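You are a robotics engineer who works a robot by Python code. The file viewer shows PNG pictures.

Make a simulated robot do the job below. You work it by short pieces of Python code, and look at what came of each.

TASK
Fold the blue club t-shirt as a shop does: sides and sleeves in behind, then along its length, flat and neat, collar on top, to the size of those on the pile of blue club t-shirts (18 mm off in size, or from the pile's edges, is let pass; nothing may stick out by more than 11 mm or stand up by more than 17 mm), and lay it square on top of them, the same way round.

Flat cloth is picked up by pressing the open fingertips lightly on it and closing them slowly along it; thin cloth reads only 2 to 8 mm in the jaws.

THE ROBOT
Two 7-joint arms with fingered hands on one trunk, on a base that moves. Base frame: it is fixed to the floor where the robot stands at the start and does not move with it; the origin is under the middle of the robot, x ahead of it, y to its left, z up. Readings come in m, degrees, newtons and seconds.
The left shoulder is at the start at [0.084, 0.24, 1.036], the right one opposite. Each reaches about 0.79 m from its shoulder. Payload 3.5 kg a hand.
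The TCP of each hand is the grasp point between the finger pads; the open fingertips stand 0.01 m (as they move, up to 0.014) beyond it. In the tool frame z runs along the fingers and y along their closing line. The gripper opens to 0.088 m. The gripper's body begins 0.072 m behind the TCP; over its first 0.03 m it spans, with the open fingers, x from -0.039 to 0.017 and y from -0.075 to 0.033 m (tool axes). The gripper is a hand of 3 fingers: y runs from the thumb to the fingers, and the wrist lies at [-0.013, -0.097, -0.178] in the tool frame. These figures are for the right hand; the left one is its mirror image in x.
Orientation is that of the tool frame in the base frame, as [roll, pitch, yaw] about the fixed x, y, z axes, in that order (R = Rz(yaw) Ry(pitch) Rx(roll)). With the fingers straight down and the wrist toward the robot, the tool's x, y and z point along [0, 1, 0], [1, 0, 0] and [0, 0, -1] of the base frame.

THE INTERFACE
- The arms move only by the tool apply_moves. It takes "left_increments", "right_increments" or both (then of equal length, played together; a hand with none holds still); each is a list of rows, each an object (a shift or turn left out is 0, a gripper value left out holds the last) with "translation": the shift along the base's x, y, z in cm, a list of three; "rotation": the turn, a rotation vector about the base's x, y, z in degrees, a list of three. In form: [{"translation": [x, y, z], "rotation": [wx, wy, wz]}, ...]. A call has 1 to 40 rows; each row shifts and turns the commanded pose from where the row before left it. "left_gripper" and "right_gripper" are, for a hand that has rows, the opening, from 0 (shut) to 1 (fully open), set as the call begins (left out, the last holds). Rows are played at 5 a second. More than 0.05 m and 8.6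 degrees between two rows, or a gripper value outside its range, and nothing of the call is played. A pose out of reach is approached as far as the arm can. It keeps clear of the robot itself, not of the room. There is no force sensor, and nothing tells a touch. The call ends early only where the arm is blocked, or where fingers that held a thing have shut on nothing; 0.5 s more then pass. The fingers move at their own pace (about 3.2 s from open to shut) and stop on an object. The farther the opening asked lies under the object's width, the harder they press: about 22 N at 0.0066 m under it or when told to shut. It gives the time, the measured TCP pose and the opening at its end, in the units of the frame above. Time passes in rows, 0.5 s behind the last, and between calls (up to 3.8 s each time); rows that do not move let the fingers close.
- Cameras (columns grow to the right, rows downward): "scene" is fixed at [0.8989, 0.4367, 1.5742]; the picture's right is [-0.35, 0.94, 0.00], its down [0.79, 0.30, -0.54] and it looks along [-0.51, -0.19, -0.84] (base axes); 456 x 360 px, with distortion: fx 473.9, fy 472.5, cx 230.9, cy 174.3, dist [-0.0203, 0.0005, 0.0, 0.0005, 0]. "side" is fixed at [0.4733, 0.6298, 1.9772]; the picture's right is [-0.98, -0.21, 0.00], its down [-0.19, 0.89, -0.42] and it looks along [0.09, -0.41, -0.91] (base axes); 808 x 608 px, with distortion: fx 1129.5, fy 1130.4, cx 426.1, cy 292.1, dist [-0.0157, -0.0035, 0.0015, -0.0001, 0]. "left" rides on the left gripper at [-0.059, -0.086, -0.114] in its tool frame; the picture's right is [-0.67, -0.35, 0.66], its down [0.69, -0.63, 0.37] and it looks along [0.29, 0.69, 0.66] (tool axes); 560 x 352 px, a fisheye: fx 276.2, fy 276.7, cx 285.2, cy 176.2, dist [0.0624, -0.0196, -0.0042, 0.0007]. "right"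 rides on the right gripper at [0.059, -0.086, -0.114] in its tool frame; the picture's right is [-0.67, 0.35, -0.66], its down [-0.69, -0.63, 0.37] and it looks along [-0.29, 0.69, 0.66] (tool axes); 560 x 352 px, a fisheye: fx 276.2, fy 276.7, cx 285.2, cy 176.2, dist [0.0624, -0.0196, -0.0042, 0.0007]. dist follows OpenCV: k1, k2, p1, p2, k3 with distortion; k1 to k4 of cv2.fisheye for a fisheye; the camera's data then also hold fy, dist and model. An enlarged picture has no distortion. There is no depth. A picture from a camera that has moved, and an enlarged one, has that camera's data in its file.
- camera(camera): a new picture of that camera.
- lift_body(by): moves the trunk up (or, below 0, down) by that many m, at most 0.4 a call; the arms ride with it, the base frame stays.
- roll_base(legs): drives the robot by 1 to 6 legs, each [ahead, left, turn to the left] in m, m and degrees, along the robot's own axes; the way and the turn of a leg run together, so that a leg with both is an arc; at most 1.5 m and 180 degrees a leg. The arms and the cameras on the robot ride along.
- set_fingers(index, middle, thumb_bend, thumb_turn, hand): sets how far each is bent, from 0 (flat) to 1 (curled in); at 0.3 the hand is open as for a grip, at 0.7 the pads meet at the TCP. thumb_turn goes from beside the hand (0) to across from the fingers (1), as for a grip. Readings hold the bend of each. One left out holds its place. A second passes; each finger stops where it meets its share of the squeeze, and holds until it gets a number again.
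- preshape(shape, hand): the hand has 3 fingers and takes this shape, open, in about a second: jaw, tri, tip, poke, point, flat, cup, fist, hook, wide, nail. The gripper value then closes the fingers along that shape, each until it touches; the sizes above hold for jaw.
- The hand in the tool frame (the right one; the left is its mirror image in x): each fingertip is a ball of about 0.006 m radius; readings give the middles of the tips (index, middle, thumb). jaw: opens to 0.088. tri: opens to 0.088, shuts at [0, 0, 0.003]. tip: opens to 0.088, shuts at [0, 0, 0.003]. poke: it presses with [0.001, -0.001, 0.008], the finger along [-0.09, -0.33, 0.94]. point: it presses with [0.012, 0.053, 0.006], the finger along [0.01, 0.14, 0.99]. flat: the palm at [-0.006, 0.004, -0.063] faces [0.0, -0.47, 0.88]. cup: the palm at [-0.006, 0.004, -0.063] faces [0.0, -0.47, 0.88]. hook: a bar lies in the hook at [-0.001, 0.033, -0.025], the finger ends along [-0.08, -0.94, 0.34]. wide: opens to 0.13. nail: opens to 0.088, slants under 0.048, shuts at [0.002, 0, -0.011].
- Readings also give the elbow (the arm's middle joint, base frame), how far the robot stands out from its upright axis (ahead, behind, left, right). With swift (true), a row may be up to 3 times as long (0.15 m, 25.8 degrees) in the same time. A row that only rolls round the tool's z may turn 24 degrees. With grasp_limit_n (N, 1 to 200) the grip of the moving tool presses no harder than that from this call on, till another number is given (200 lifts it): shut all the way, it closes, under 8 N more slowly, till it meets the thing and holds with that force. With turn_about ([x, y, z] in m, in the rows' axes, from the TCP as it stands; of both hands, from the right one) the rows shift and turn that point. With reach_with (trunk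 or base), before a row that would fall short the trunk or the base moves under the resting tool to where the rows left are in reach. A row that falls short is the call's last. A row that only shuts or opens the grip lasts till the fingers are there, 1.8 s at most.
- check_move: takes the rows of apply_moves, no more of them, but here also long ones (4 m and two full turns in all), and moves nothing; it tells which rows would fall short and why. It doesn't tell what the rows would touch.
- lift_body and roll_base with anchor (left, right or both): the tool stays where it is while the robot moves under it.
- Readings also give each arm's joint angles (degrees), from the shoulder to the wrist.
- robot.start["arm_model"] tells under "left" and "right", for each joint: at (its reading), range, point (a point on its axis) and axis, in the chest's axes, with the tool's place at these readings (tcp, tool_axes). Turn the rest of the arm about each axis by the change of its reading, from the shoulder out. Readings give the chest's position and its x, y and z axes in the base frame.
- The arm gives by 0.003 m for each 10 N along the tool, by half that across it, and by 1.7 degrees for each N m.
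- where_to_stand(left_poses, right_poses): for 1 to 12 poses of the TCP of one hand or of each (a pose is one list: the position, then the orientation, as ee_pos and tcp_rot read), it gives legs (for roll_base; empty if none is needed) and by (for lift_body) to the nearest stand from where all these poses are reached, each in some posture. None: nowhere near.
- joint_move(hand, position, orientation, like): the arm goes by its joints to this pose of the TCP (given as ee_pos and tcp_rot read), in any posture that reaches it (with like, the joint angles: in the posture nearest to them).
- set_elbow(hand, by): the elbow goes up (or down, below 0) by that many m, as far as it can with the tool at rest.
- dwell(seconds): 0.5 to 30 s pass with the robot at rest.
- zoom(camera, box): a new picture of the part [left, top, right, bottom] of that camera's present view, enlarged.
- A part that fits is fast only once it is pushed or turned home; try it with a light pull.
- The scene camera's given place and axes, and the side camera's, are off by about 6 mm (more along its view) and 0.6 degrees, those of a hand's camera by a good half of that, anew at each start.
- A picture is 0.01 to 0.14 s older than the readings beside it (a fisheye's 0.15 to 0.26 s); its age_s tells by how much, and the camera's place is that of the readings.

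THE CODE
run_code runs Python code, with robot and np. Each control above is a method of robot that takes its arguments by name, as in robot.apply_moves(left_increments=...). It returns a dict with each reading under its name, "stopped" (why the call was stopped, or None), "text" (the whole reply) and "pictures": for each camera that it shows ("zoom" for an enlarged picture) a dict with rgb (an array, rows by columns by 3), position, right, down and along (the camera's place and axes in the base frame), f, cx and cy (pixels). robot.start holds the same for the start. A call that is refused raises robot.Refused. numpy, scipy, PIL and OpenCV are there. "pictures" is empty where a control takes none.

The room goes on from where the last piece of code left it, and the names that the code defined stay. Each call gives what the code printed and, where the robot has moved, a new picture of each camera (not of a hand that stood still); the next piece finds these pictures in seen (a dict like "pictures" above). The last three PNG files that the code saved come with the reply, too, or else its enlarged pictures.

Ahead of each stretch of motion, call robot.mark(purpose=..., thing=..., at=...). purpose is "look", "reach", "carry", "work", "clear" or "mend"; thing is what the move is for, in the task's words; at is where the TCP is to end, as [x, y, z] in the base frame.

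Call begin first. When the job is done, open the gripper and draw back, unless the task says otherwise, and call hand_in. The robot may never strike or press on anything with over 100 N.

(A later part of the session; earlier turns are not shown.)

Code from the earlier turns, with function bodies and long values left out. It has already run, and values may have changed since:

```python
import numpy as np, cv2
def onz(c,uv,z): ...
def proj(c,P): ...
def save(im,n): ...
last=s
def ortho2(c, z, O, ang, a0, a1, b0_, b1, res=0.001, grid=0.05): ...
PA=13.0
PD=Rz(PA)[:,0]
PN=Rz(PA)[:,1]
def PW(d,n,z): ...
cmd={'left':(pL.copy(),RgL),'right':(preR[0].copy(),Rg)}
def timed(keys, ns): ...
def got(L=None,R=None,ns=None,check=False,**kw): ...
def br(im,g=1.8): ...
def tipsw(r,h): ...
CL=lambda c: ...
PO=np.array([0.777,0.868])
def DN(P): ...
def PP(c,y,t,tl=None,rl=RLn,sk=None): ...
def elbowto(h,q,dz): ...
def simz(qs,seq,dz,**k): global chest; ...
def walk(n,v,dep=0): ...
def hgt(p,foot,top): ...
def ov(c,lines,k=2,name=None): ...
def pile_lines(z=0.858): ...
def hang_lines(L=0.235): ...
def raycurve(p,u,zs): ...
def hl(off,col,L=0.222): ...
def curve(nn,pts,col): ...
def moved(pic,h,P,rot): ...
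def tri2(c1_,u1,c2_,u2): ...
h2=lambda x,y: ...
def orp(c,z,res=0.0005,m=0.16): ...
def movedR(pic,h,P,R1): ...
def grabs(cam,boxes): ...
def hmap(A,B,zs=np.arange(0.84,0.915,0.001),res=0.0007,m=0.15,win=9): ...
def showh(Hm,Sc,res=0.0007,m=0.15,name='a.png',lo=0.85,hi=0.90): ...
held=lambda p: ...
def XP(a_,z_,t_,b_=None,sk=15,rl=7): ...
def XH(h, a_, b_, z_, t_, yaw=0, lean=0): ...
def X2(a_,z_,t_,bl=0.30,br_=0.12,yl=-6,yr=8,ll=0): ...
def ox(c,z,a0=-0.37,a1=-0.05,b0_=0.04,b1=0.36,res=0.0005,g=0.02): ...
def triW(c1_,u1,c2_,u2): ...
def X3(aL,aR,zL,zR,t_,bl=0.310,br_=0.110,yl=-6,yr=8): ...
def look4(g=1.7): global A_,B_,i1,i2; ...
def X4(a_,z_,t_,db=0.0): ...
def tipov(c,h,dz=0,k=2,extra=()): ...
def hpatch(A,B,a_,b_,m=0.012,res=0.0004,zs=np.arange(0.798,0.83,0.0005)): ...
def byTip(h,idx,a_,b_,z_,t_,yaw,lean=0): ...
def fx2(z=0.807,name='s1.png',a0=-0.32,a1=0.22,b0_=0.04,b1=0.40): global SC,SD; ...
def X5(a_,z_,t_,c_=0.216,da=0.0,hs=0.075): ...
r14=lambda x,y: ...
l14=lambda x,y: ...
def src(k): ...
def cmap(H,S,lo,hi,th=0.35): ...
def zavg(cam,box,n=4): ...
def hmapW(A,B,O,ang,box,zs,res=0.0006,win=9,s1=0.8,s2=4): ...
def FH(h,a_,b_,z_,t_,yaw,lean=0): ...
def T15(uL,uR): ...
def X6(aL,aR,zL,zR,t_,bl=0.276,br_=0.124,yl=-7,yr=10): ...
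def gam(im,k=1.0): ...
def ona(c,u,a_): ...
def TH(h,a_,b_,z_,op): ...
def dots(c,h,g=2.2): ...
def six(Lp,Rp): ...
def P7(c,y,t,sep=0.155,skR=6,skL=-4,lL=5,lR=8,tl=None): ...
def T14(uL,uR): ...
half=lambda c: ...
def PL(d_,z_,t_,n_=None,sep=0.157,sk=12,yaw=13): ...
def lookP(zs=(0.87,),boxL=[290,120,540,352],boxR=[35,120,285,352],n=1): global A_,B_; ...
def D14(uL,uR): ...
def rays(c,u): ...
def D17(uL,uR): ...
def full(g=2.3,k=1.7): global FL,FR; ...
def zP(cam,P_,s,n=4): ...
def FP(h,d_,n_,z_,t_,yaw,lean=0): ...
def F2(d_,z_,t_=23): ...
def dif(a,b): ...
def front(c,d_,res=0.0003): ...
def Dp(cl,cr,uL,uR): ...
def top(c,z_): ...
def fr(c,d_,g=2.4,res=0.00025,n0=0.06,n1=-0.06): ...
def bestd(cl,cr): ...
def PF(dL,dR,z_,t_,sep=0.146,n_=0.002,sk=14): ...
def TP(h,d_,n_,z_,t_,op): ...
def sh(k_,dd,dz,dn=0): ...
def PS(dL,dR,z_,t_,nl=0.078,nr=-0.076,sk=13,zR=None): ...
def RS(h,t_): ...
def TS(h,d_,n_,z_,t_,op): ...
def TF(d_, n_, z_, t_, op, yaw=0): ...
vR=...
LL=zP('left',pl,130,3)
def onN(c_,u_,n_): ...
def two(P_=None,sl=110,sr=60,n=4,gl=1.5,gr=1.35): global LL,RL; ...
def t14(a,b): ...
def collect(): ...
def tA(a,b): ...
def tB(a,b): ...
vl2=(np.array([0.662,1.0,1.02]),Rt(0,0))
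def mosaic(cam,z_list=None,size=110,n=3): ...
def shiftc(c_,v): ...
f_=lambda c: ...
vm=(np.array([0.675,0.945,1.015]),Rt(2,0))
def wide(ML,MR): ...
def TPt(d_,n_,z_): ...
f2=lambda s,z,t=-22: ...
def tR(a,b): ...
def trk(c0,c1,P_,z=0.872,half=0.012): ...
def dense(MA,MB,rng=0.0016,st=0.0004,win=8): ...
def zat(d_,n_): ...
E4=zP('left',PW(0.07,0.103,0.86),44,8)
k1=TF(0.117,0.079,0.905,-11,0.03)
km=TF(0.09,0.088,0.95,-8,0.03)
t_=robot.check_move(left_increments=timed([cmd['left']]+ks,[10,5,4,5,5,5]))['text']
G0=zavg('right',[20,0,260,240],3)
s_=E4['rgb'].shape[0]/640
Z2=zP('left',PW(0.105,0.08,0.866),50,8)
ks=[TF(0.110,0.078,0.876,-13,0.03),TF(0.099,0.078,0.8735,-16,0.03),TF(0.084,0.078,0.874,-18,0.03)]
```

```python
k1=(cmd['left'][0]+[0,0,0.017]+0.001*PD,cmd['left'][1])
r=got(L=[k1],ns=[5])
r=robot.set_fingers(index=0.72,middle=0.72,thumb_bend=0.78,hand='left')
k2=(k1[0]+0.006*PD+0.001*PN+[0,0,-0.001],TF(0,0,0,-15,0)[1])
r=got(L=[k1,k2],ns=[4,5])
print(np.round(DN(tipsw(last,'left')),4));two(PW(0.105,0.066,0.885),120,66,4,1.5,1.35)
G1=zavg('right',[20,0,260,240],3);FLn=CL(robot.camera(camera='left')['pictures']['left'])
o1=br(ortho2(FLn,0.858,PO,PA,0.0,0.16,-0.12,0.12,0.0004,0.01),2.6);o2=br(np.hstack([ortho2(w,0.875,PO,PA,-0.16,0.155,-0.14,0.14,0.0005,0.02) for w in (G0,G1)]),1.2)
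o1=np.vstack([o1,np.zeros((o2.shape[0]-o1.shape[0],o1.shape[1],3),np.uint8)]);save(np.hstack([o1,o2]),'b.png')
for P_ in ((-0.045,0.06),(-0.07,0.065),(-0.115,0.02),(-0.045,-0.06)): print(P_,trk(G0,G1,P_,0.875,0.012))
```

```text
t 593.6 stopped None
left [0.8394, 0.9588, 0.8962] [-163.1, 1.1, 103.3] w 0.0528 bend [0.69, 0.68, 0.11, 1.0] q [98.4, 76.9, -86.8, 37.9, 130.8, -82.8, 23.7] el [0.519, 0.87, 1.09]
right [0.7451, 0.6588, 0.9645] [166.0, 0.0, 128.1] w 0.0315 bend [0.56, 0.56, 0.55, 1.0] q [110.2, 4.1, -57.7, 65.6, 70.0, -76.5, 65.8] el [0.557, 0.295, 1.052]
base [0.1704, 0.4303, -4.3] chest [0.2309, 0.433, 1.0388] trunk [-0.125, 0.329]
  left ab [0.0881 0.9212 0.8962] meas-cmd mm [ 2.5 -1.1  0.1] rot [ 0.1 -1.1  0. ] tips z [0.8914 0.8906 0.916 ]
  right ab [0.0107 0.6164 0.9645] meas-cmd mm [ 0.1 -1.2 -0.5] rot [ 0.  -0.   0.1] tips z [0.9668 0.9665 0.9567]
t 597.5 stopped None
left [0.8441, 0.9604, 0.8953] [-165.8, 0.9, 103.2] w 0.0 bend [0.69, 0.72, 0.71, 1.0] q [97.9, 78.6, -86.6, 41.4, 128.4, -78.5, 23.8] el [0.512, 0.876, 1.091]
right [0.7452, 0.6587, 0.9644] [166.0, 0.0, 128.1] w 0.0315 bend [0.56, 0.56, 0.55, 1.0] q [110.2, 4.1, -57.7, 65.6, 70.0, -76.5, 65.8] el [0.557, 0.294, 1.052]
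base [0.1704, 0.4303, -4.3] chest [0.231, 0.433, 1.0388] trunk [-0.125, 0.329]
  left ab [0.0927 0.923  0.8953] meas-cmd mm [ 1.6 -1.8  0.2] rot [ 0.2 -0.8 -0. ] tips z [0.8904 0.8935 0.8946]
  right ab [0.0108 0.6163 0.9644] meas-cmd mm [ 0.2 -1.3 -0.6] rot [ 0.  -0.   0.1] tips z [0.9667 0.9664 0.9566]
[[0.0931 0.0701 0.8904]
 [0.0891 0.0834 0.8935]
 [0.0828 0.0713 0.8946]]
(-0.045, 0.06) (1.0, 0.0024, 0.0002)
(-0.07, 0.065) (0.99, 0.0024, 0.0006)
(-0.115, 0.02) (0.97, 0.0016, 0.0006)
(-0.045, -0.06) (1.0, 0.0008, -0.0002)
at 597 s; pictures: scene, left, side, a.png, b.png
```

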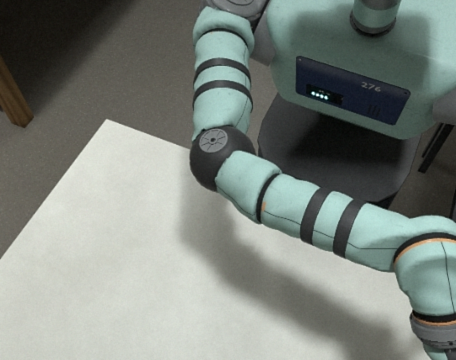

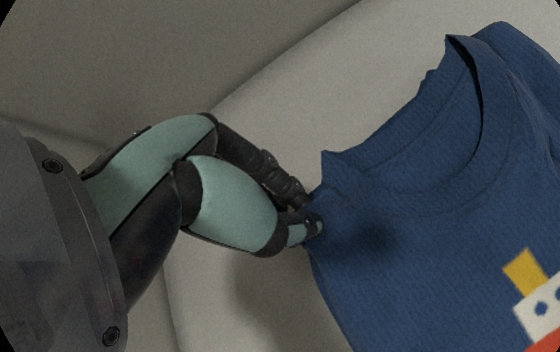

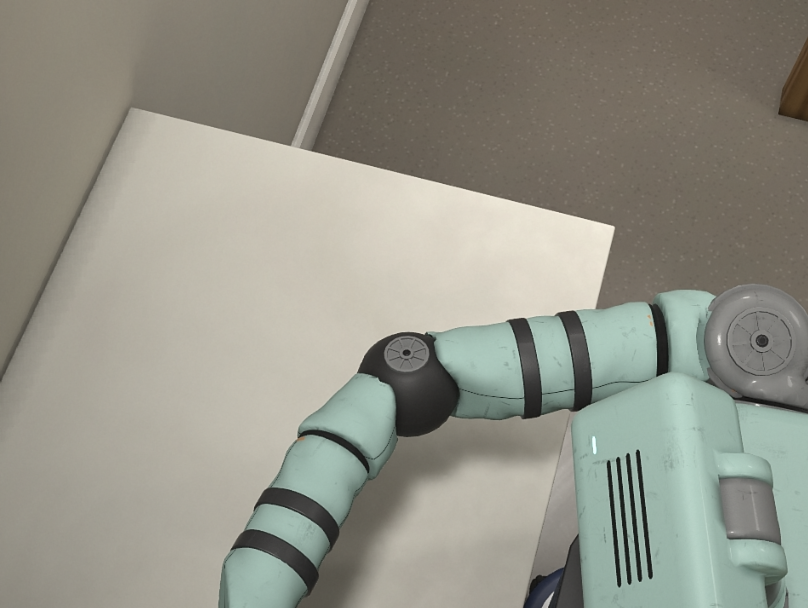

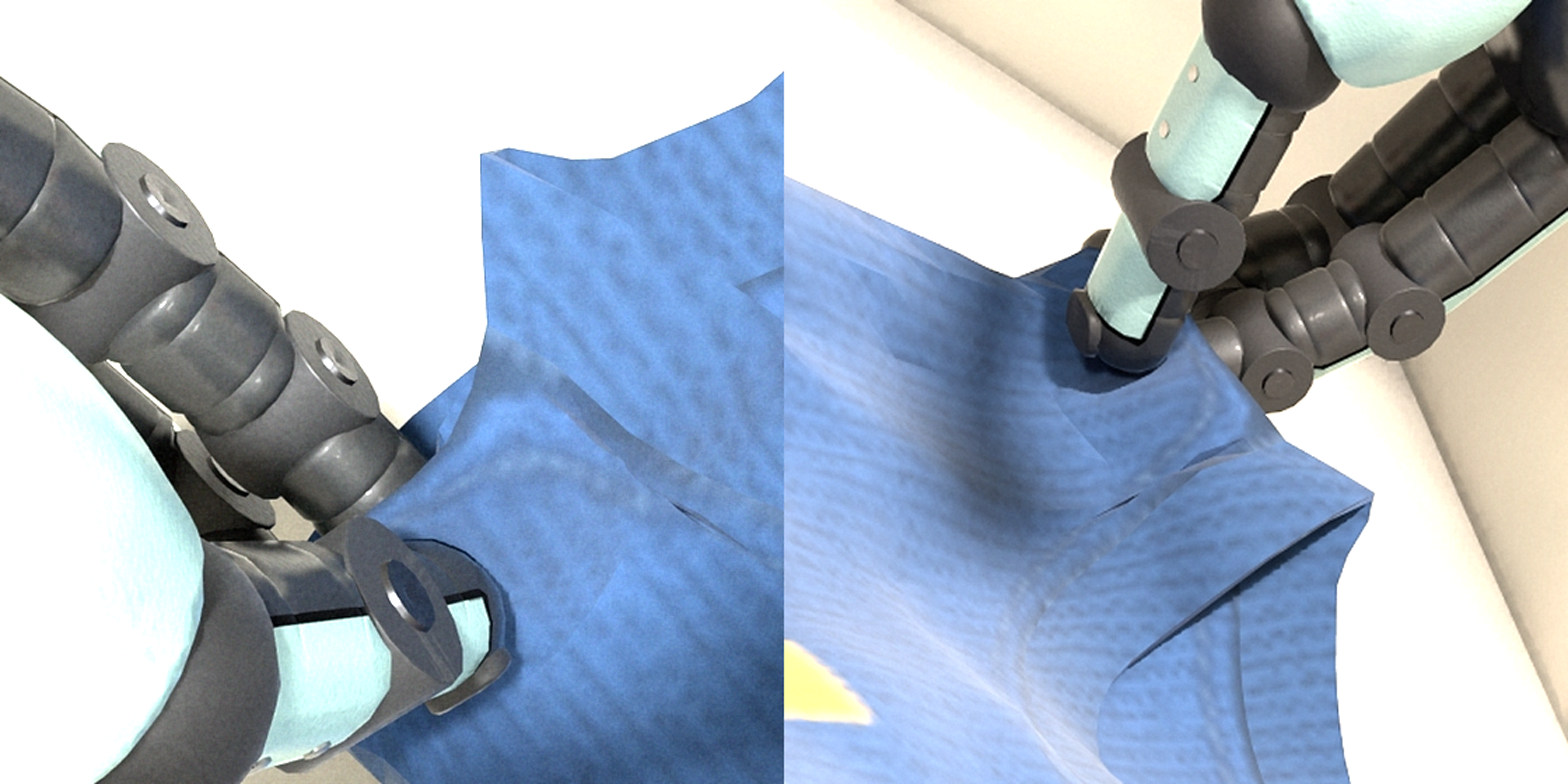

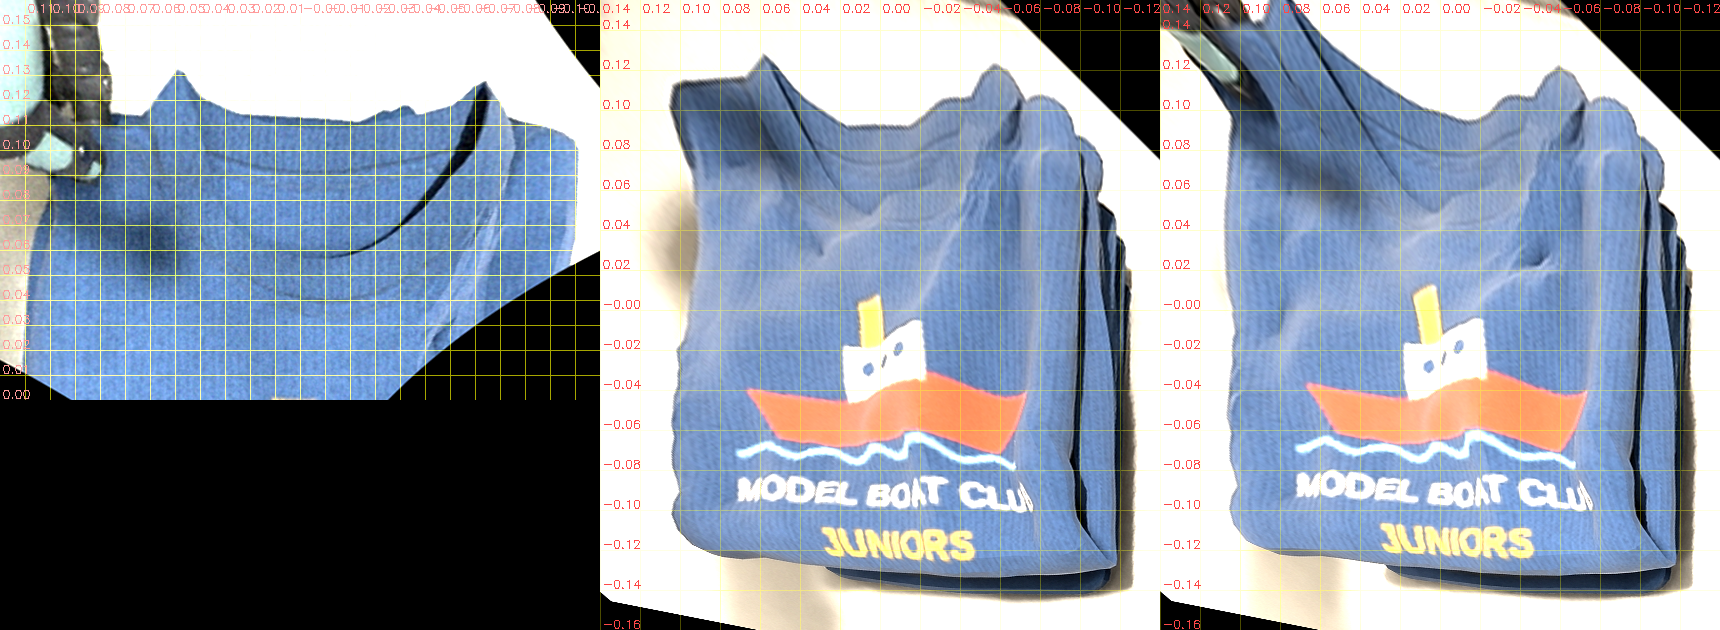

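```python
k3=(cmd['left'][0]+0.014*PD+0.002*PN+[0,0,-0.002],TF(0,0,0,-12,0)[1])
r=got(L=[k3],ns=[8])
print(np.round(DN(tipsw(last,'left')),4));two(PW(0.115,0.066,0.885),120,66,4,1.5,1.35)
G2=zavg('right',[20,0,260,240],3);FLn=CL(robot.camera(camera='left')['pictures']['left'])
o1=br(ortho2(FLn,0.858,PO,PA,0.0,0.16,-0.12,0.12,0.0004,0.01),2.6);o2=br(np.hstack([ortho2(w,0.875,PO,PA,-0.16,0.155,-0.14,0.14,0.0005,0.02) for w in (G0,G2)]),1.2)
o1=np.vstack([o1,np.zeros((o2.shape[0]-o1.shape[0],o1.shape[1],3),np.uint8)]);save(np.hstack([o1,o2]),'b.png')
for P_ in ((-0.045,0.06),(-0.07,0.065),(-0.115,0.02),(-0.045,-0.06),(-0.115,0.095)): print(P_,trk(G0,G2,P_,0.875,0.012))
```

```text
t 599.5 stopped None
left [0.8572, 0.9654, 0.8941] [-168.8, 1.1, 103.2] w 0.0 bend [0.69, 0.72, 0.71, 1.0] q [96.9, 77.1, -85.4, 38.5, 127.5, -74.9, 20.8] el [0.517, 0.872, 1.086]
right [0.7451, 0.6587, 0.9644] [166.0, 0.0, 128.1] w 0.0315 bend [0.56, 0.56, 0.55, 1.0] q [110.2, 4.1, -57.7, 65.6, 70.0, -76.5, 65.8] el [0.557, 0.295, 1.052]
base [0.1704, 0.4303, -4.3] chest [0.231, 0.433, 1.0388] trunk [-0.125, 0.329]
  left ab [0.1055 0.9287 0.8941] meas-cmd mm [ 1.5 -1.9  1. ] rot [ 0.1 -0.8  0. ] tips z [0.8896 0.8924 0.8932]
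  right ab [0.0107 0.6163 0.9644] meas-cmd mm [ 0.1 -1.3 -0.6] rot [ 0.  -0.   0.1] tips z [0.9667 0.9664 0.9566]
[[0.1072 0.072  0.8896]
 [0.1031 0.0853 0.8924]
 [0.0967 0.0732 0.8932]]
(-0.045, 0.06) (0.97, 0.0156, 0.0042)
(-0.07, 0.065) (0.93, 0.018, 0.0094)
(-0.115, 0.02) (0.72, 0.0136, 0.0086)
(-0.045, -0.06) (0.98, 0.01, 0.0022)
(-0.115, 0.095) (0.96, 0.0116, 0.009)
at 600 s; pictures: scene, left, side, a.png, b.png
```

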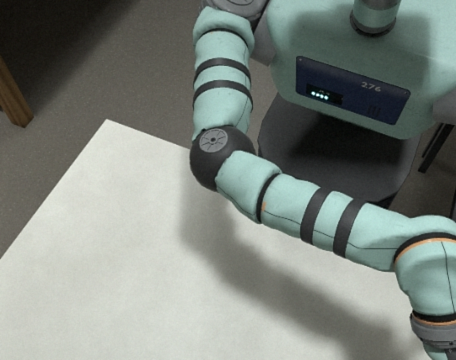

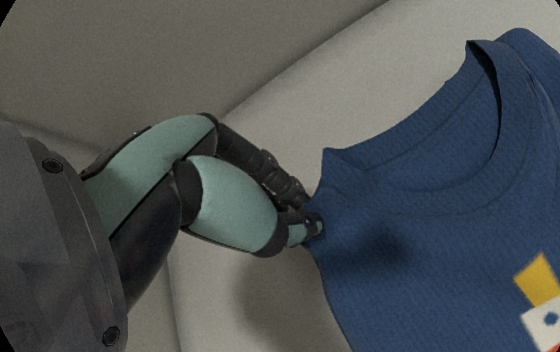

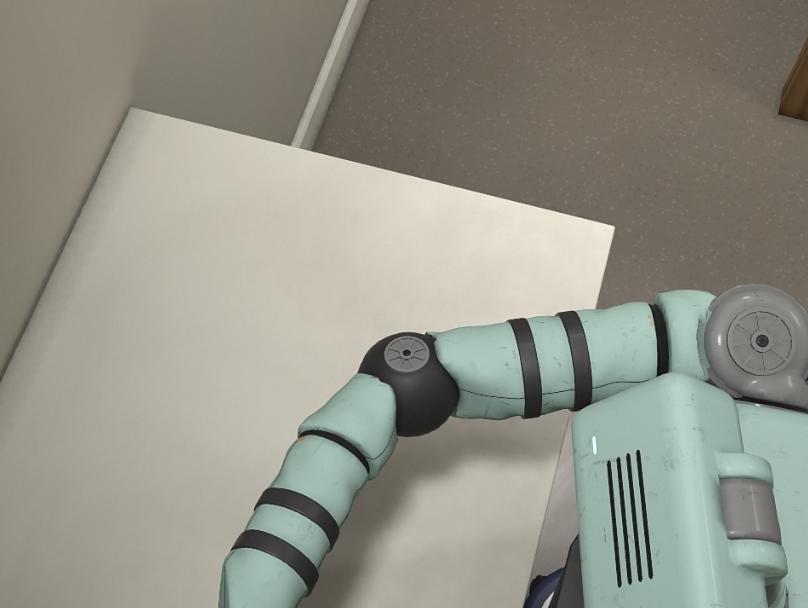

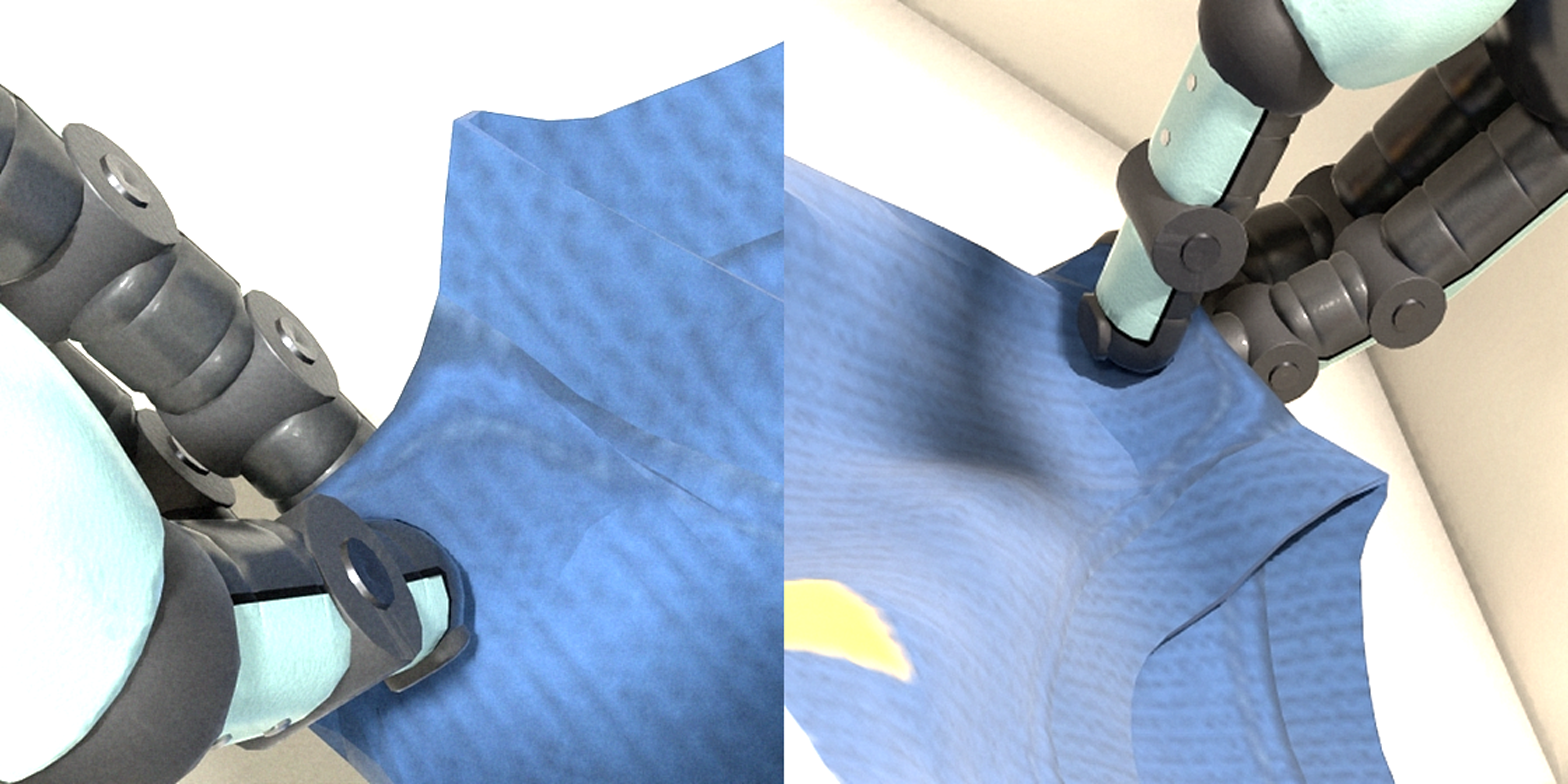

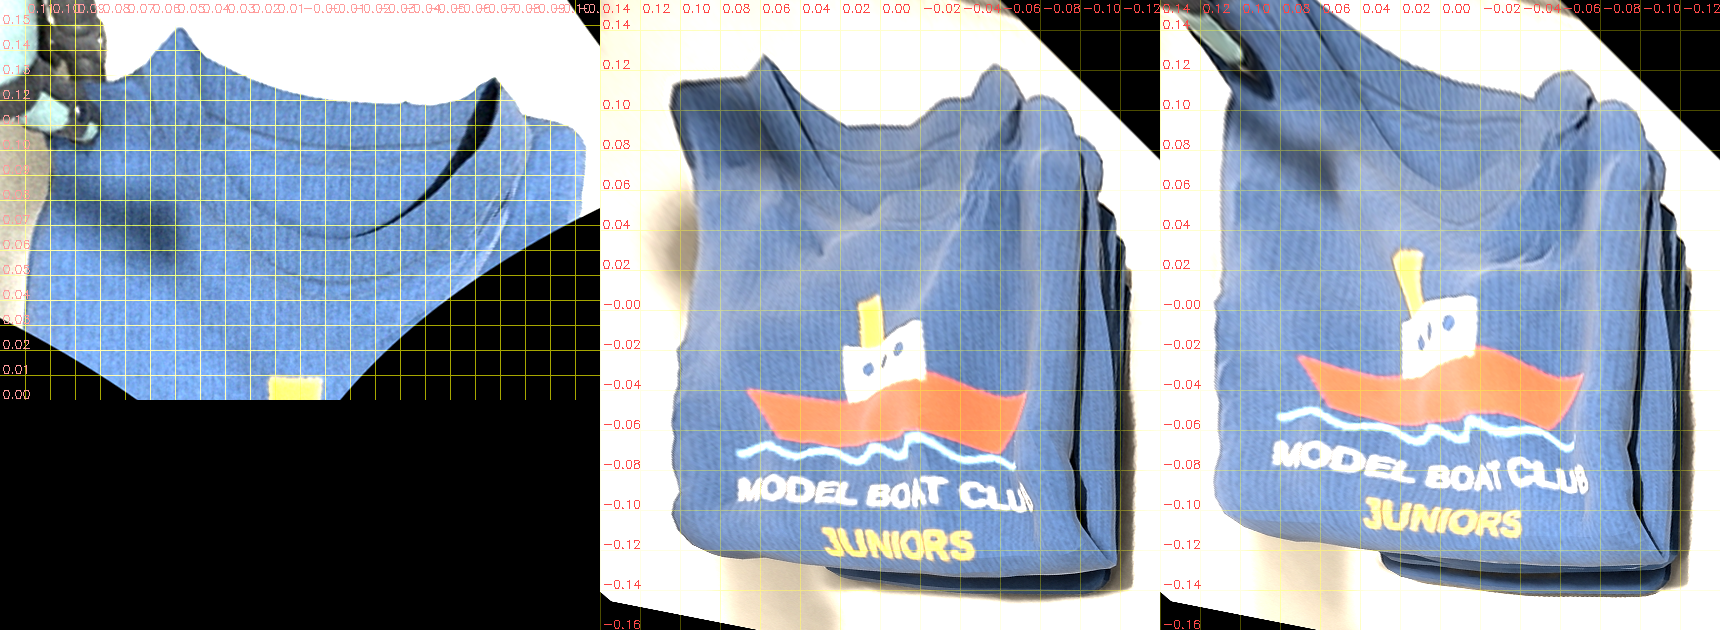

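```python
print('tip',t14((455,121),(1388,473)))
k4=(cmd['left'][0]+0.003*PN+[0,0,-0.006],cmd['left'][1])
r=got(L=[k4],ns=[4])
k5=(k4[0]+0.002*PD+[0,0,0.002],TF(0,0,0,-10,0)[1]);k6=(k4[0]+0.012*PD+[0,0,0.045],TF(0,0,0,-4,0)[1])
robot.mark(purpose='clear',thing='left shoulder of the blue club t-shirt',at=[float(x) for x in k6[0]])
r=got(L=[k5,k6],ns=[8,7],left_gripper=0.55)
two(PW(0.11,0.07,0.876),120,66,4,1.5,1.35)
G3=zavg('right',[20,0,260,240],3);FLn=CL(robot.camera(camera='left')['pictures']['left'])
o1=br(ortho2(FLn,0.858,PO,PA,0.0,0.16,-0.12,0.12,0.0004,0.01),2.6);o2=np.hstack([br(ortho2(G3,0.875,PO,PA,-0.16,0.155,-0.14,0.14,0.0005,0.02),1.2),cv2.resize(br(G3['rgb'],1.3),(630,630))])
o1=np.vstack([o1,np.zeros((o2.shape[0]-o1.shape[0],o1.shape[1],3),np.uint8)]);save(np.hstack([o1,o2]),'b.png')
```

```text
tip (array([0.1189, 0.042 , 0.9036]), np.float64(1.8))
t 600.6 stopped None
left [0.856, 0.9679, 0.8882] [-168.9, 1.1, 103.1] w 0.0 bend [0.69, 0.72, 0.71, 1.0] q [98.0, 77.4, -89.9, 38.6, 130.2, -72.7, 19.3] el [0.517, 0.873, 1.088]
right [0.745, 0.6588, 0.9645] [166.0, 0.0, 128.1] w 0.0315 bend [0.56, 0.56, 0.55, 1.0] q [110.3, 4.1, -57.6, 65.6, 70.1, -76.6, 65.9] el [0.557, 0.295, 1.052]
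base [0.1704, 0.4303, -4.3] chest [0.231, 0.433, 1.0385] trunk [-0.125, 0.329]
  left ab [0.1042 0.9312 0.8882] meas-cmd mm [ 1.  -2.3  1.1] rot [ 0.1 -0.9 -0.1] tips z [0.8837 0.8865 0.8873]
  right ab [0.0106 0.6164 0.9645] meas-cmd mm [ 0.  -1.2 -0.5] rot [ 0.  -0.   0.1] tips z [0.9668 0.9665 0.9567]
t 604.0 stopped None
left [0.8679, 0.9707, 0.9336] [-176.6, 1.0, 103.0] w 0.049 bend [0.48, 0.48, 0.47, 1.0] q [101.5, 82.0, -88.2, 45.1, 124.2, -67.8, 21.2] el [0.5, 0.884, 1.105]
right [0.745, 0.6587, 0.9645] [166.0, 0.0, 128.1] w 0.0315 bend [0.56, 0.56, 0.55, 1.0] q [110.2, 4.1, -57.6, 65.6, 70.1, -76.6, 65.8] el [0.557, 0.294, 1.052]
base [0.1704, 0.4303, -4.3] chest [0.2309, 0.433, 1.0385] trunk [-0.125, 0.329]
  left ab [0.1159 0.9346 0.9336] meas-cmd mm [ 1.2 -2.2  1.5] rot [ 0.1 -0.6 -0.1] tips z [0.9287 0.9282 0.9329]
  right ab [0.0106 0.6163 0.9645] meas-cmd mm [ 0.  -1.3 -0.5] rot [ 0.  -0.   0.1] tips z [0.9668 0.9665 0.9567]
at 604 s; pictures: scene, left, side, a.png, b.png
```

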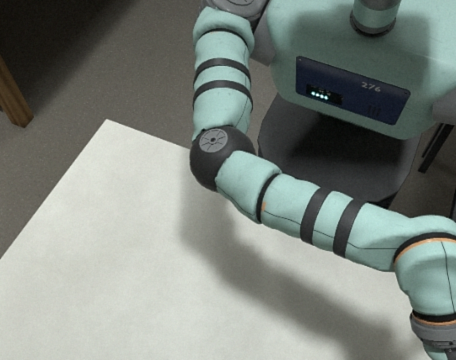

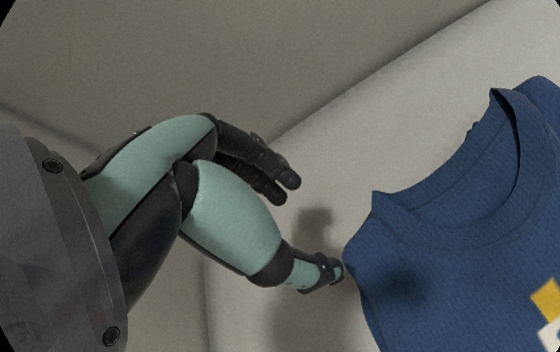

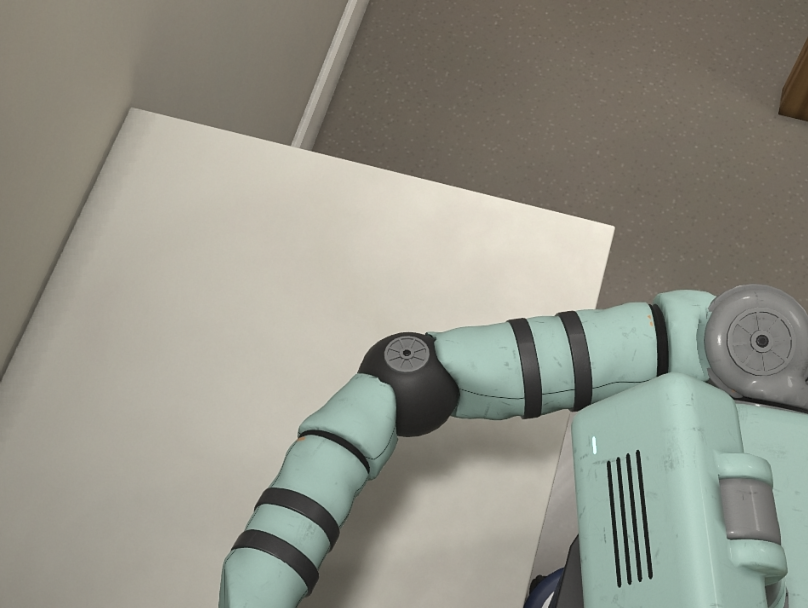

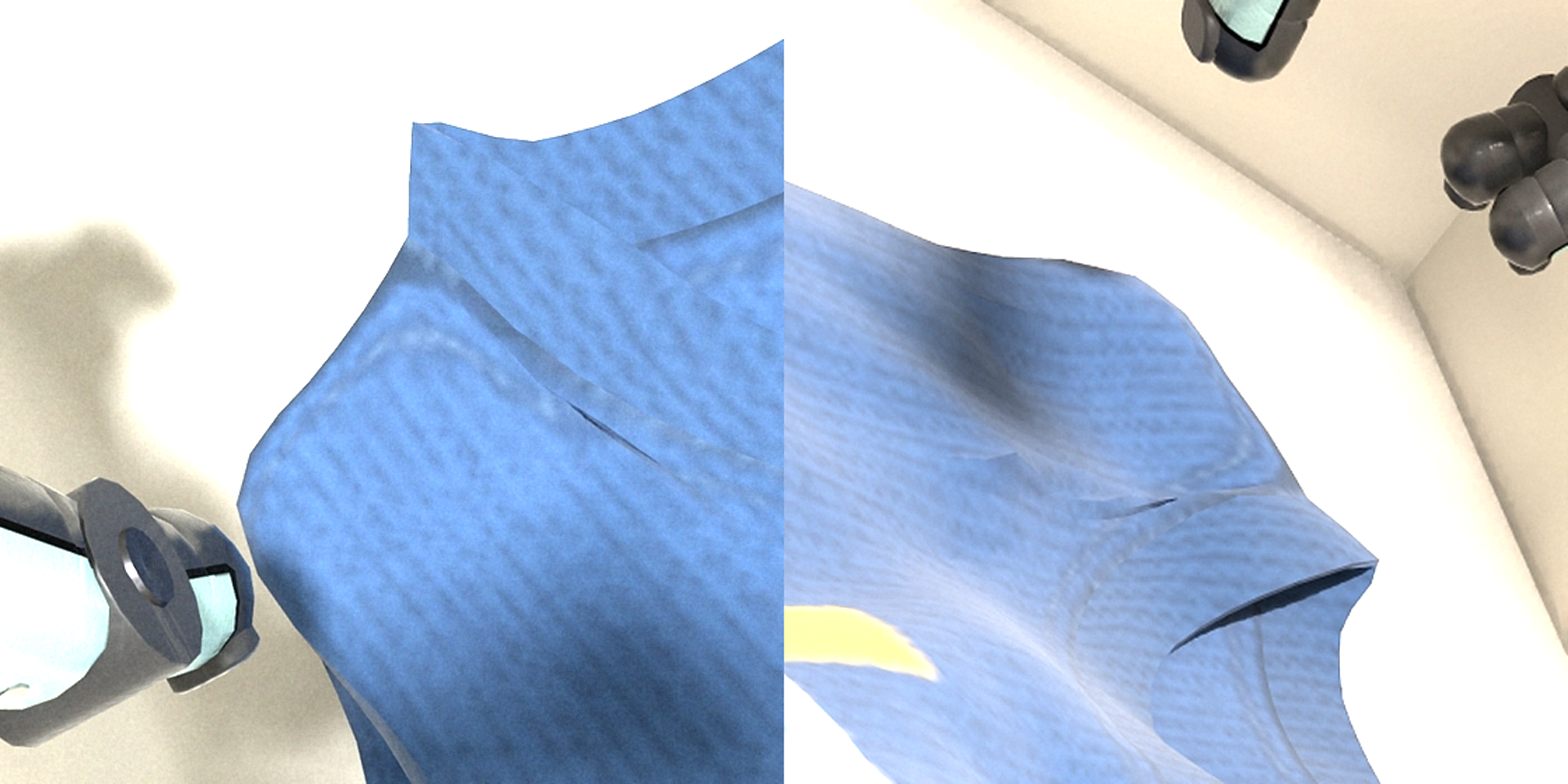

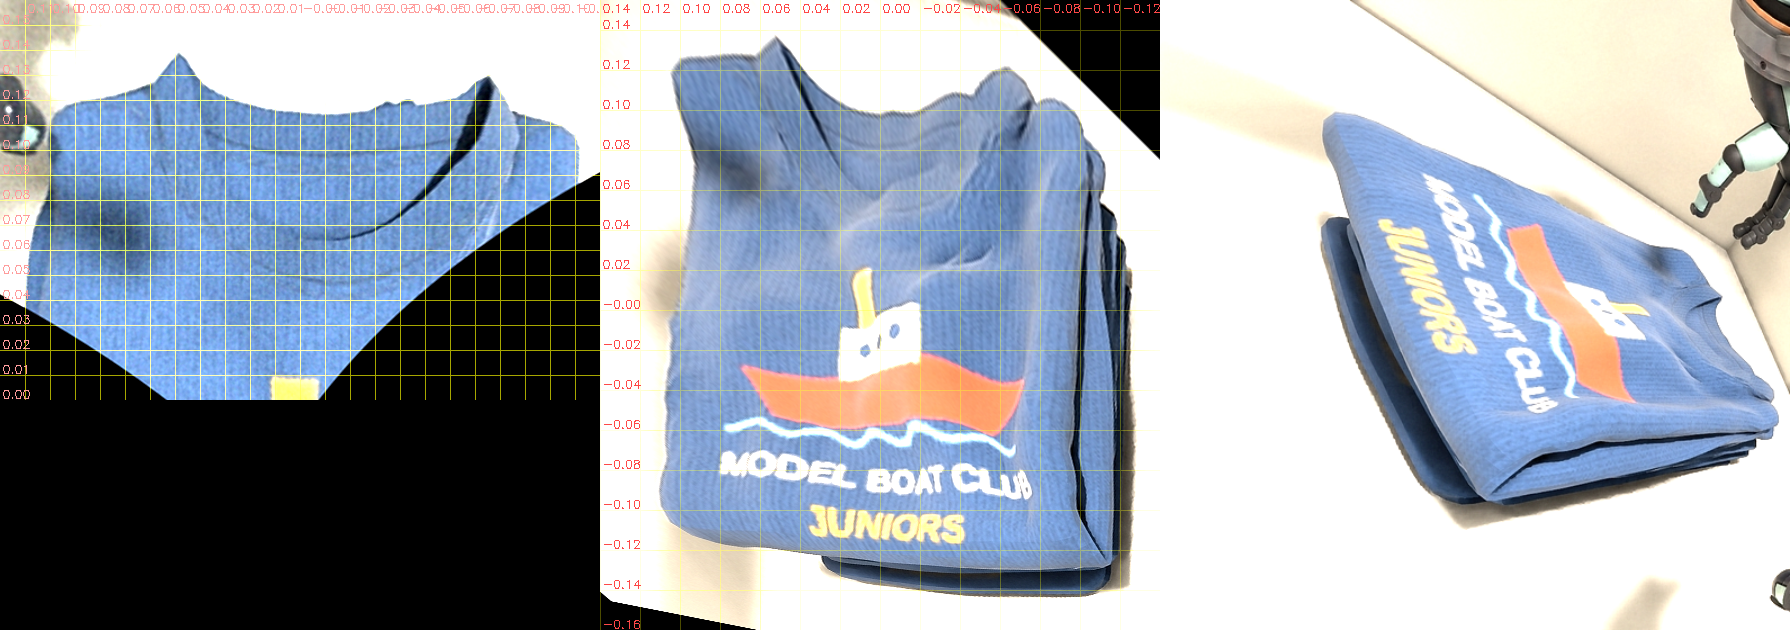

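```python
print('tip',t14((413,122),(1379,561)),'root',t14((408,238),(1306,497)))
for a in [(237,503),(250,452),(280,412)]: print(a,t14(a,(1135,276)),t14(a,(1186,314)))
A1=zP('left',PW(0.1,-0.07,0.87),90,4);A2=zP('right',PW(0.1,-0.07,0.87),80,4)
save(cv2.resize(np.hstack([br(A1['rgb'],1.5),br(A2['rgb'],1.35)]),None,fx=1.4,fy=1.4,interpolation=cv2.INTER_CUBIC),'a.png')
print('old hem corner in LL',proj(LL,PW(0.1124,0.0955,0.8564))*1.4,proj(LL,PW(0.118,0.0955,0.8564))*1.4,DN(LL['position']))
```

```text
tip (array([0.1279, 0.0458, 0.8793]), np.float64(1.5)) root (array([0.1166, 0.0547, 0.8804]), np.float64(1.6))
(237, 503) (array([0.1026, 0.0892, 0.884 ]), np.float64(0.7)) (array([0.105 , 0.0857, 0.8851]), np.float64(7.7))
(250, 452) (array([0.1039, 0.0864, 0.8846]), np.float64(6.6)) (array([0.1067, 0.0833, 0.8853]), np.float64(1.9))
(280, 412) (array([0.1024, 0.0817, 0.8868]), np.float64(11.5)) (array([0.1055, 0.0789, 0.887 ]), np.float64(3.2))
old hem corner in LL [[263.1367 500.1571]] [[241.0288 465.0788]] [[0.0334 0.0291 1.0515]]
at 604 s; pictures: a.png
```

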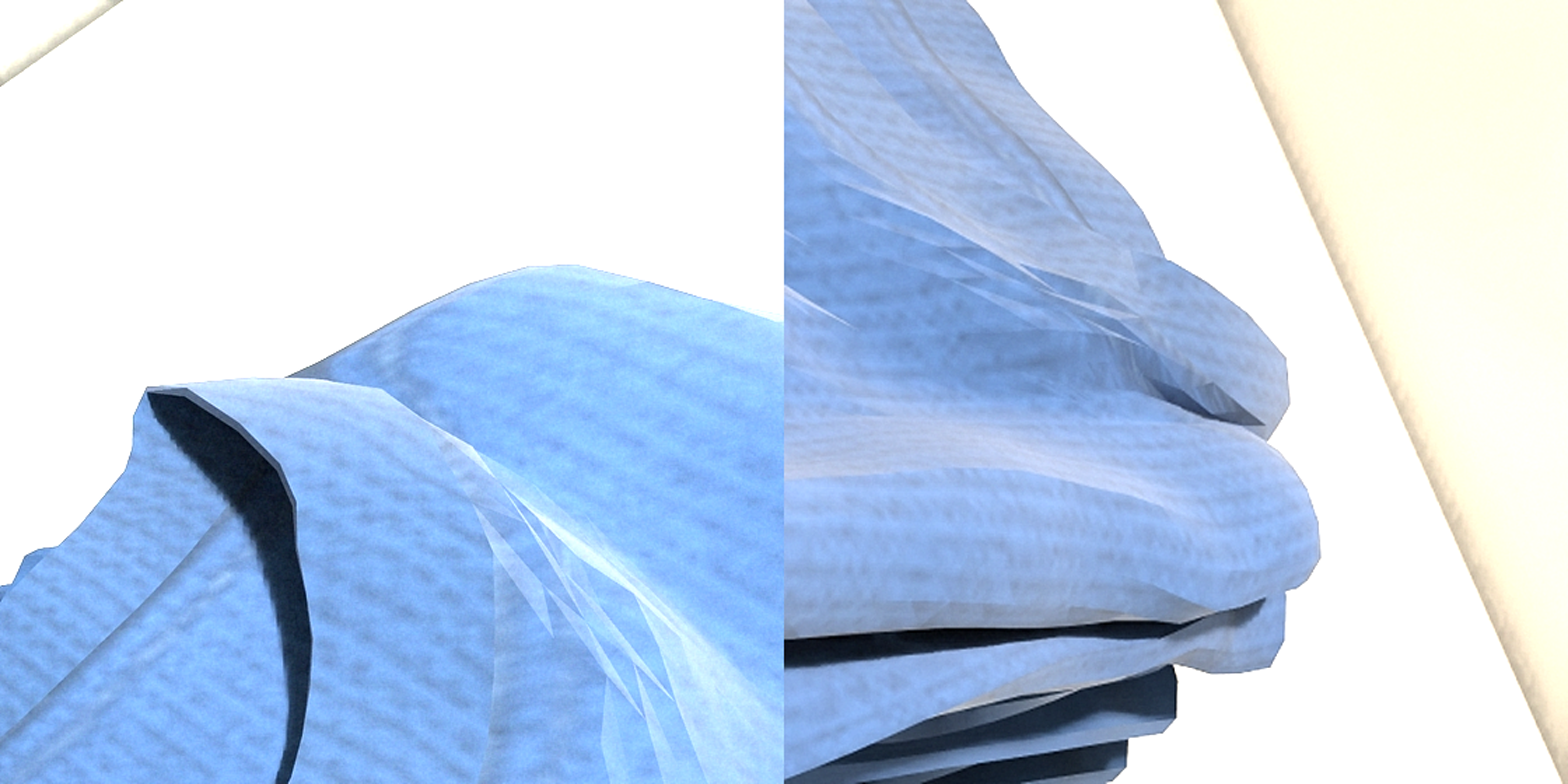

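```python
print('tip',tA((149,388),(1285,356)),'shoulder')
for a in [(420,310),(480,280),(530,267),(580,266)]:
    print(a,min([(float(tA(a,b)[1]),b,tA(a,b)[0].tolist()) for b in [(1290,460),(1305,487),(1318,522),(1320,555),(1308,582),(1288,592)]]))
print('hem corner on z',[np.round(DN(onz(A2,np.array([[1271-784,666],[1284-784,625]])/1.4,z_)),4).tolist() for z_ in (0.856,0.862)])
print('nub',np.round(DN(onz(A1,np.array([[35,549]])/1.4,0.862)),4))
```

```text
tip (array([ 0.1197, -0.0649,  0.8768]), np.float64(0.6)) shoulder
(420, 310) (0.3, (1305, 487), [0.1031, -0.0874, 0.8768])
(480, 280) (0.2, (1318, 522), [0.1011, -0.0932, 0.8767])
(530, 267) (0.2, (1318, 522), [0.0974, -0.0946, 0.879])
(580, 266) (0.2, (1308, 582), [0.0957, -0.1005, 0.8732])
hem corner on z [[[0.1033, -0.1043, 0.856], [0.1123, -0.0982, 0.856]], [[0.0939, -0.107, 0.862], [0.1026, -0.101, 0.862]]]
nub [[ 0.1182 -0.0428  0.862 ]]
at 604 s; pictures: none, as the robot has not moved
```

```python
robot.mark(purpose='clear',thing='blue club t-shirt on the pile',at=[float(x) for x in vl2[0]])
r=got(L=[vm],ns=[11])
T5=zavg('left',[280,80,540,340],4);ML1=mosaic('left',size=110,n=6)
r=got(L=[vl2],ns=[5])
T6=zavg('left',[300,60,560,320],4);ML2=mosaic('left',size=110,n=6)
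save(br(np.hstack([ortho2(T5,0.875,PO,PA,-0.16,0.155,-0.14,0.14,0.00035,0.02),ortho2(T6,0.858,PO,PA,-0.16,0.155,-0.14,0.14,0.00035,0.02)]),1.25),'b.png')
Hd,Sd=dense(ML1,ML2)
E6=zP('left',PW(0.09,0.098,0.862),36,8)
save(np.hstack([cmap(Hd,Sd,0.855,0.895,0.3),cv2.resize(br(E6['rgb'],1.45),(848,848),interpolation=cv2.INTER_CUBIC)]),'a.png')
print(np.percentile(Hd[Sd>0.55],[5,25,50,75,95,99]))
```

```text
t 607.3 stopped None
left [0.676, 0.9436, 1.0154] [179.3, -0.1, 92.1] w 0.049 bend [0.48, 0.48, 0.47, 1.0] q [111.7, 124.3, -84.7, 100.2, 122.8, -75.4, 29.4] el [0.292, 0.949, 1.131]
right [0.745, 0.6587, 0.9644] [166.0, 0.0, 128.1] w 0.0315 bend [0.56, 0.56, 0.55, 1.0] q [110.1, 4.0, -57.7, 65.4, 70.0, -76.3, 65.6] el [0.557, 0.295, 1.052]
base [0.1704, 0.4303, -4.3] chest [0.2298, 0.4332, 1.0391] trunk [-0.125, 0.329]
  left ab [-0.0742  0.8969  1.0154] meas-cmd mm [ 1.  -1.4  0.4] rot [ 0.1 -0.7  0.1] tips z [1.0126 1.0124 1.0125]
  right ab [0.0106 0.6163 0.9644] meas-cmd mm [ 0.  -1.3 -0.6] rot [ 0.  -0.   0.1] tips z [0.9667 0.9664 0.9566]
t 608.7 stopped None
left [0.6629, 0.9987, 1.0209] [179.2, 0.2, 90.2] w 0.049 bend [0.48, 0.48, 0.47, 1.0] q [111.8, 125.3, -86.3, 89.3, 130.7, -77.1, 14.7] el [0.287, 0.949, 1.129]
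right [0.745, 0.6588, 0.9644] [166.0, 0.0, 128.1] w 0.0315 bend [0.56, 0.56, 0.55, 1.0] q [110.1, 4.1, -57.7, 65.4, 70.0, -76.3, 65.6] el [0.557, 0.294, 1.052]
base [0.1704, 0.4303, -4.3] chest [0.2298, 0.4335, 1.0391] trunk [-0.125, 0.329]
  left ab [-0.0903  0.9511  1.0209] meas-cmd mm [ 0.9 -1.3  0.9] rot [-0.2 -0.8  0.2] tips z [1.0181 1.0179 1.018 ]
  right ab [0.0106 0.6164 0.9644] meas-cmd mm [ 0.  -1.2 -0.6] rot [ 0.  -0.   0.1] tips z [0.9667 0.9664 0.9566]
0 (0.717, -0.0004)
1 (0.796, -0.0008)
2 (0.797, -0.0008)
3 (0.83, -0.0008)
[0.857 0.864 0.869 0.873 0.882 0.898]
at 609 s; pictures: scene, left, side, b.png, a.png
```

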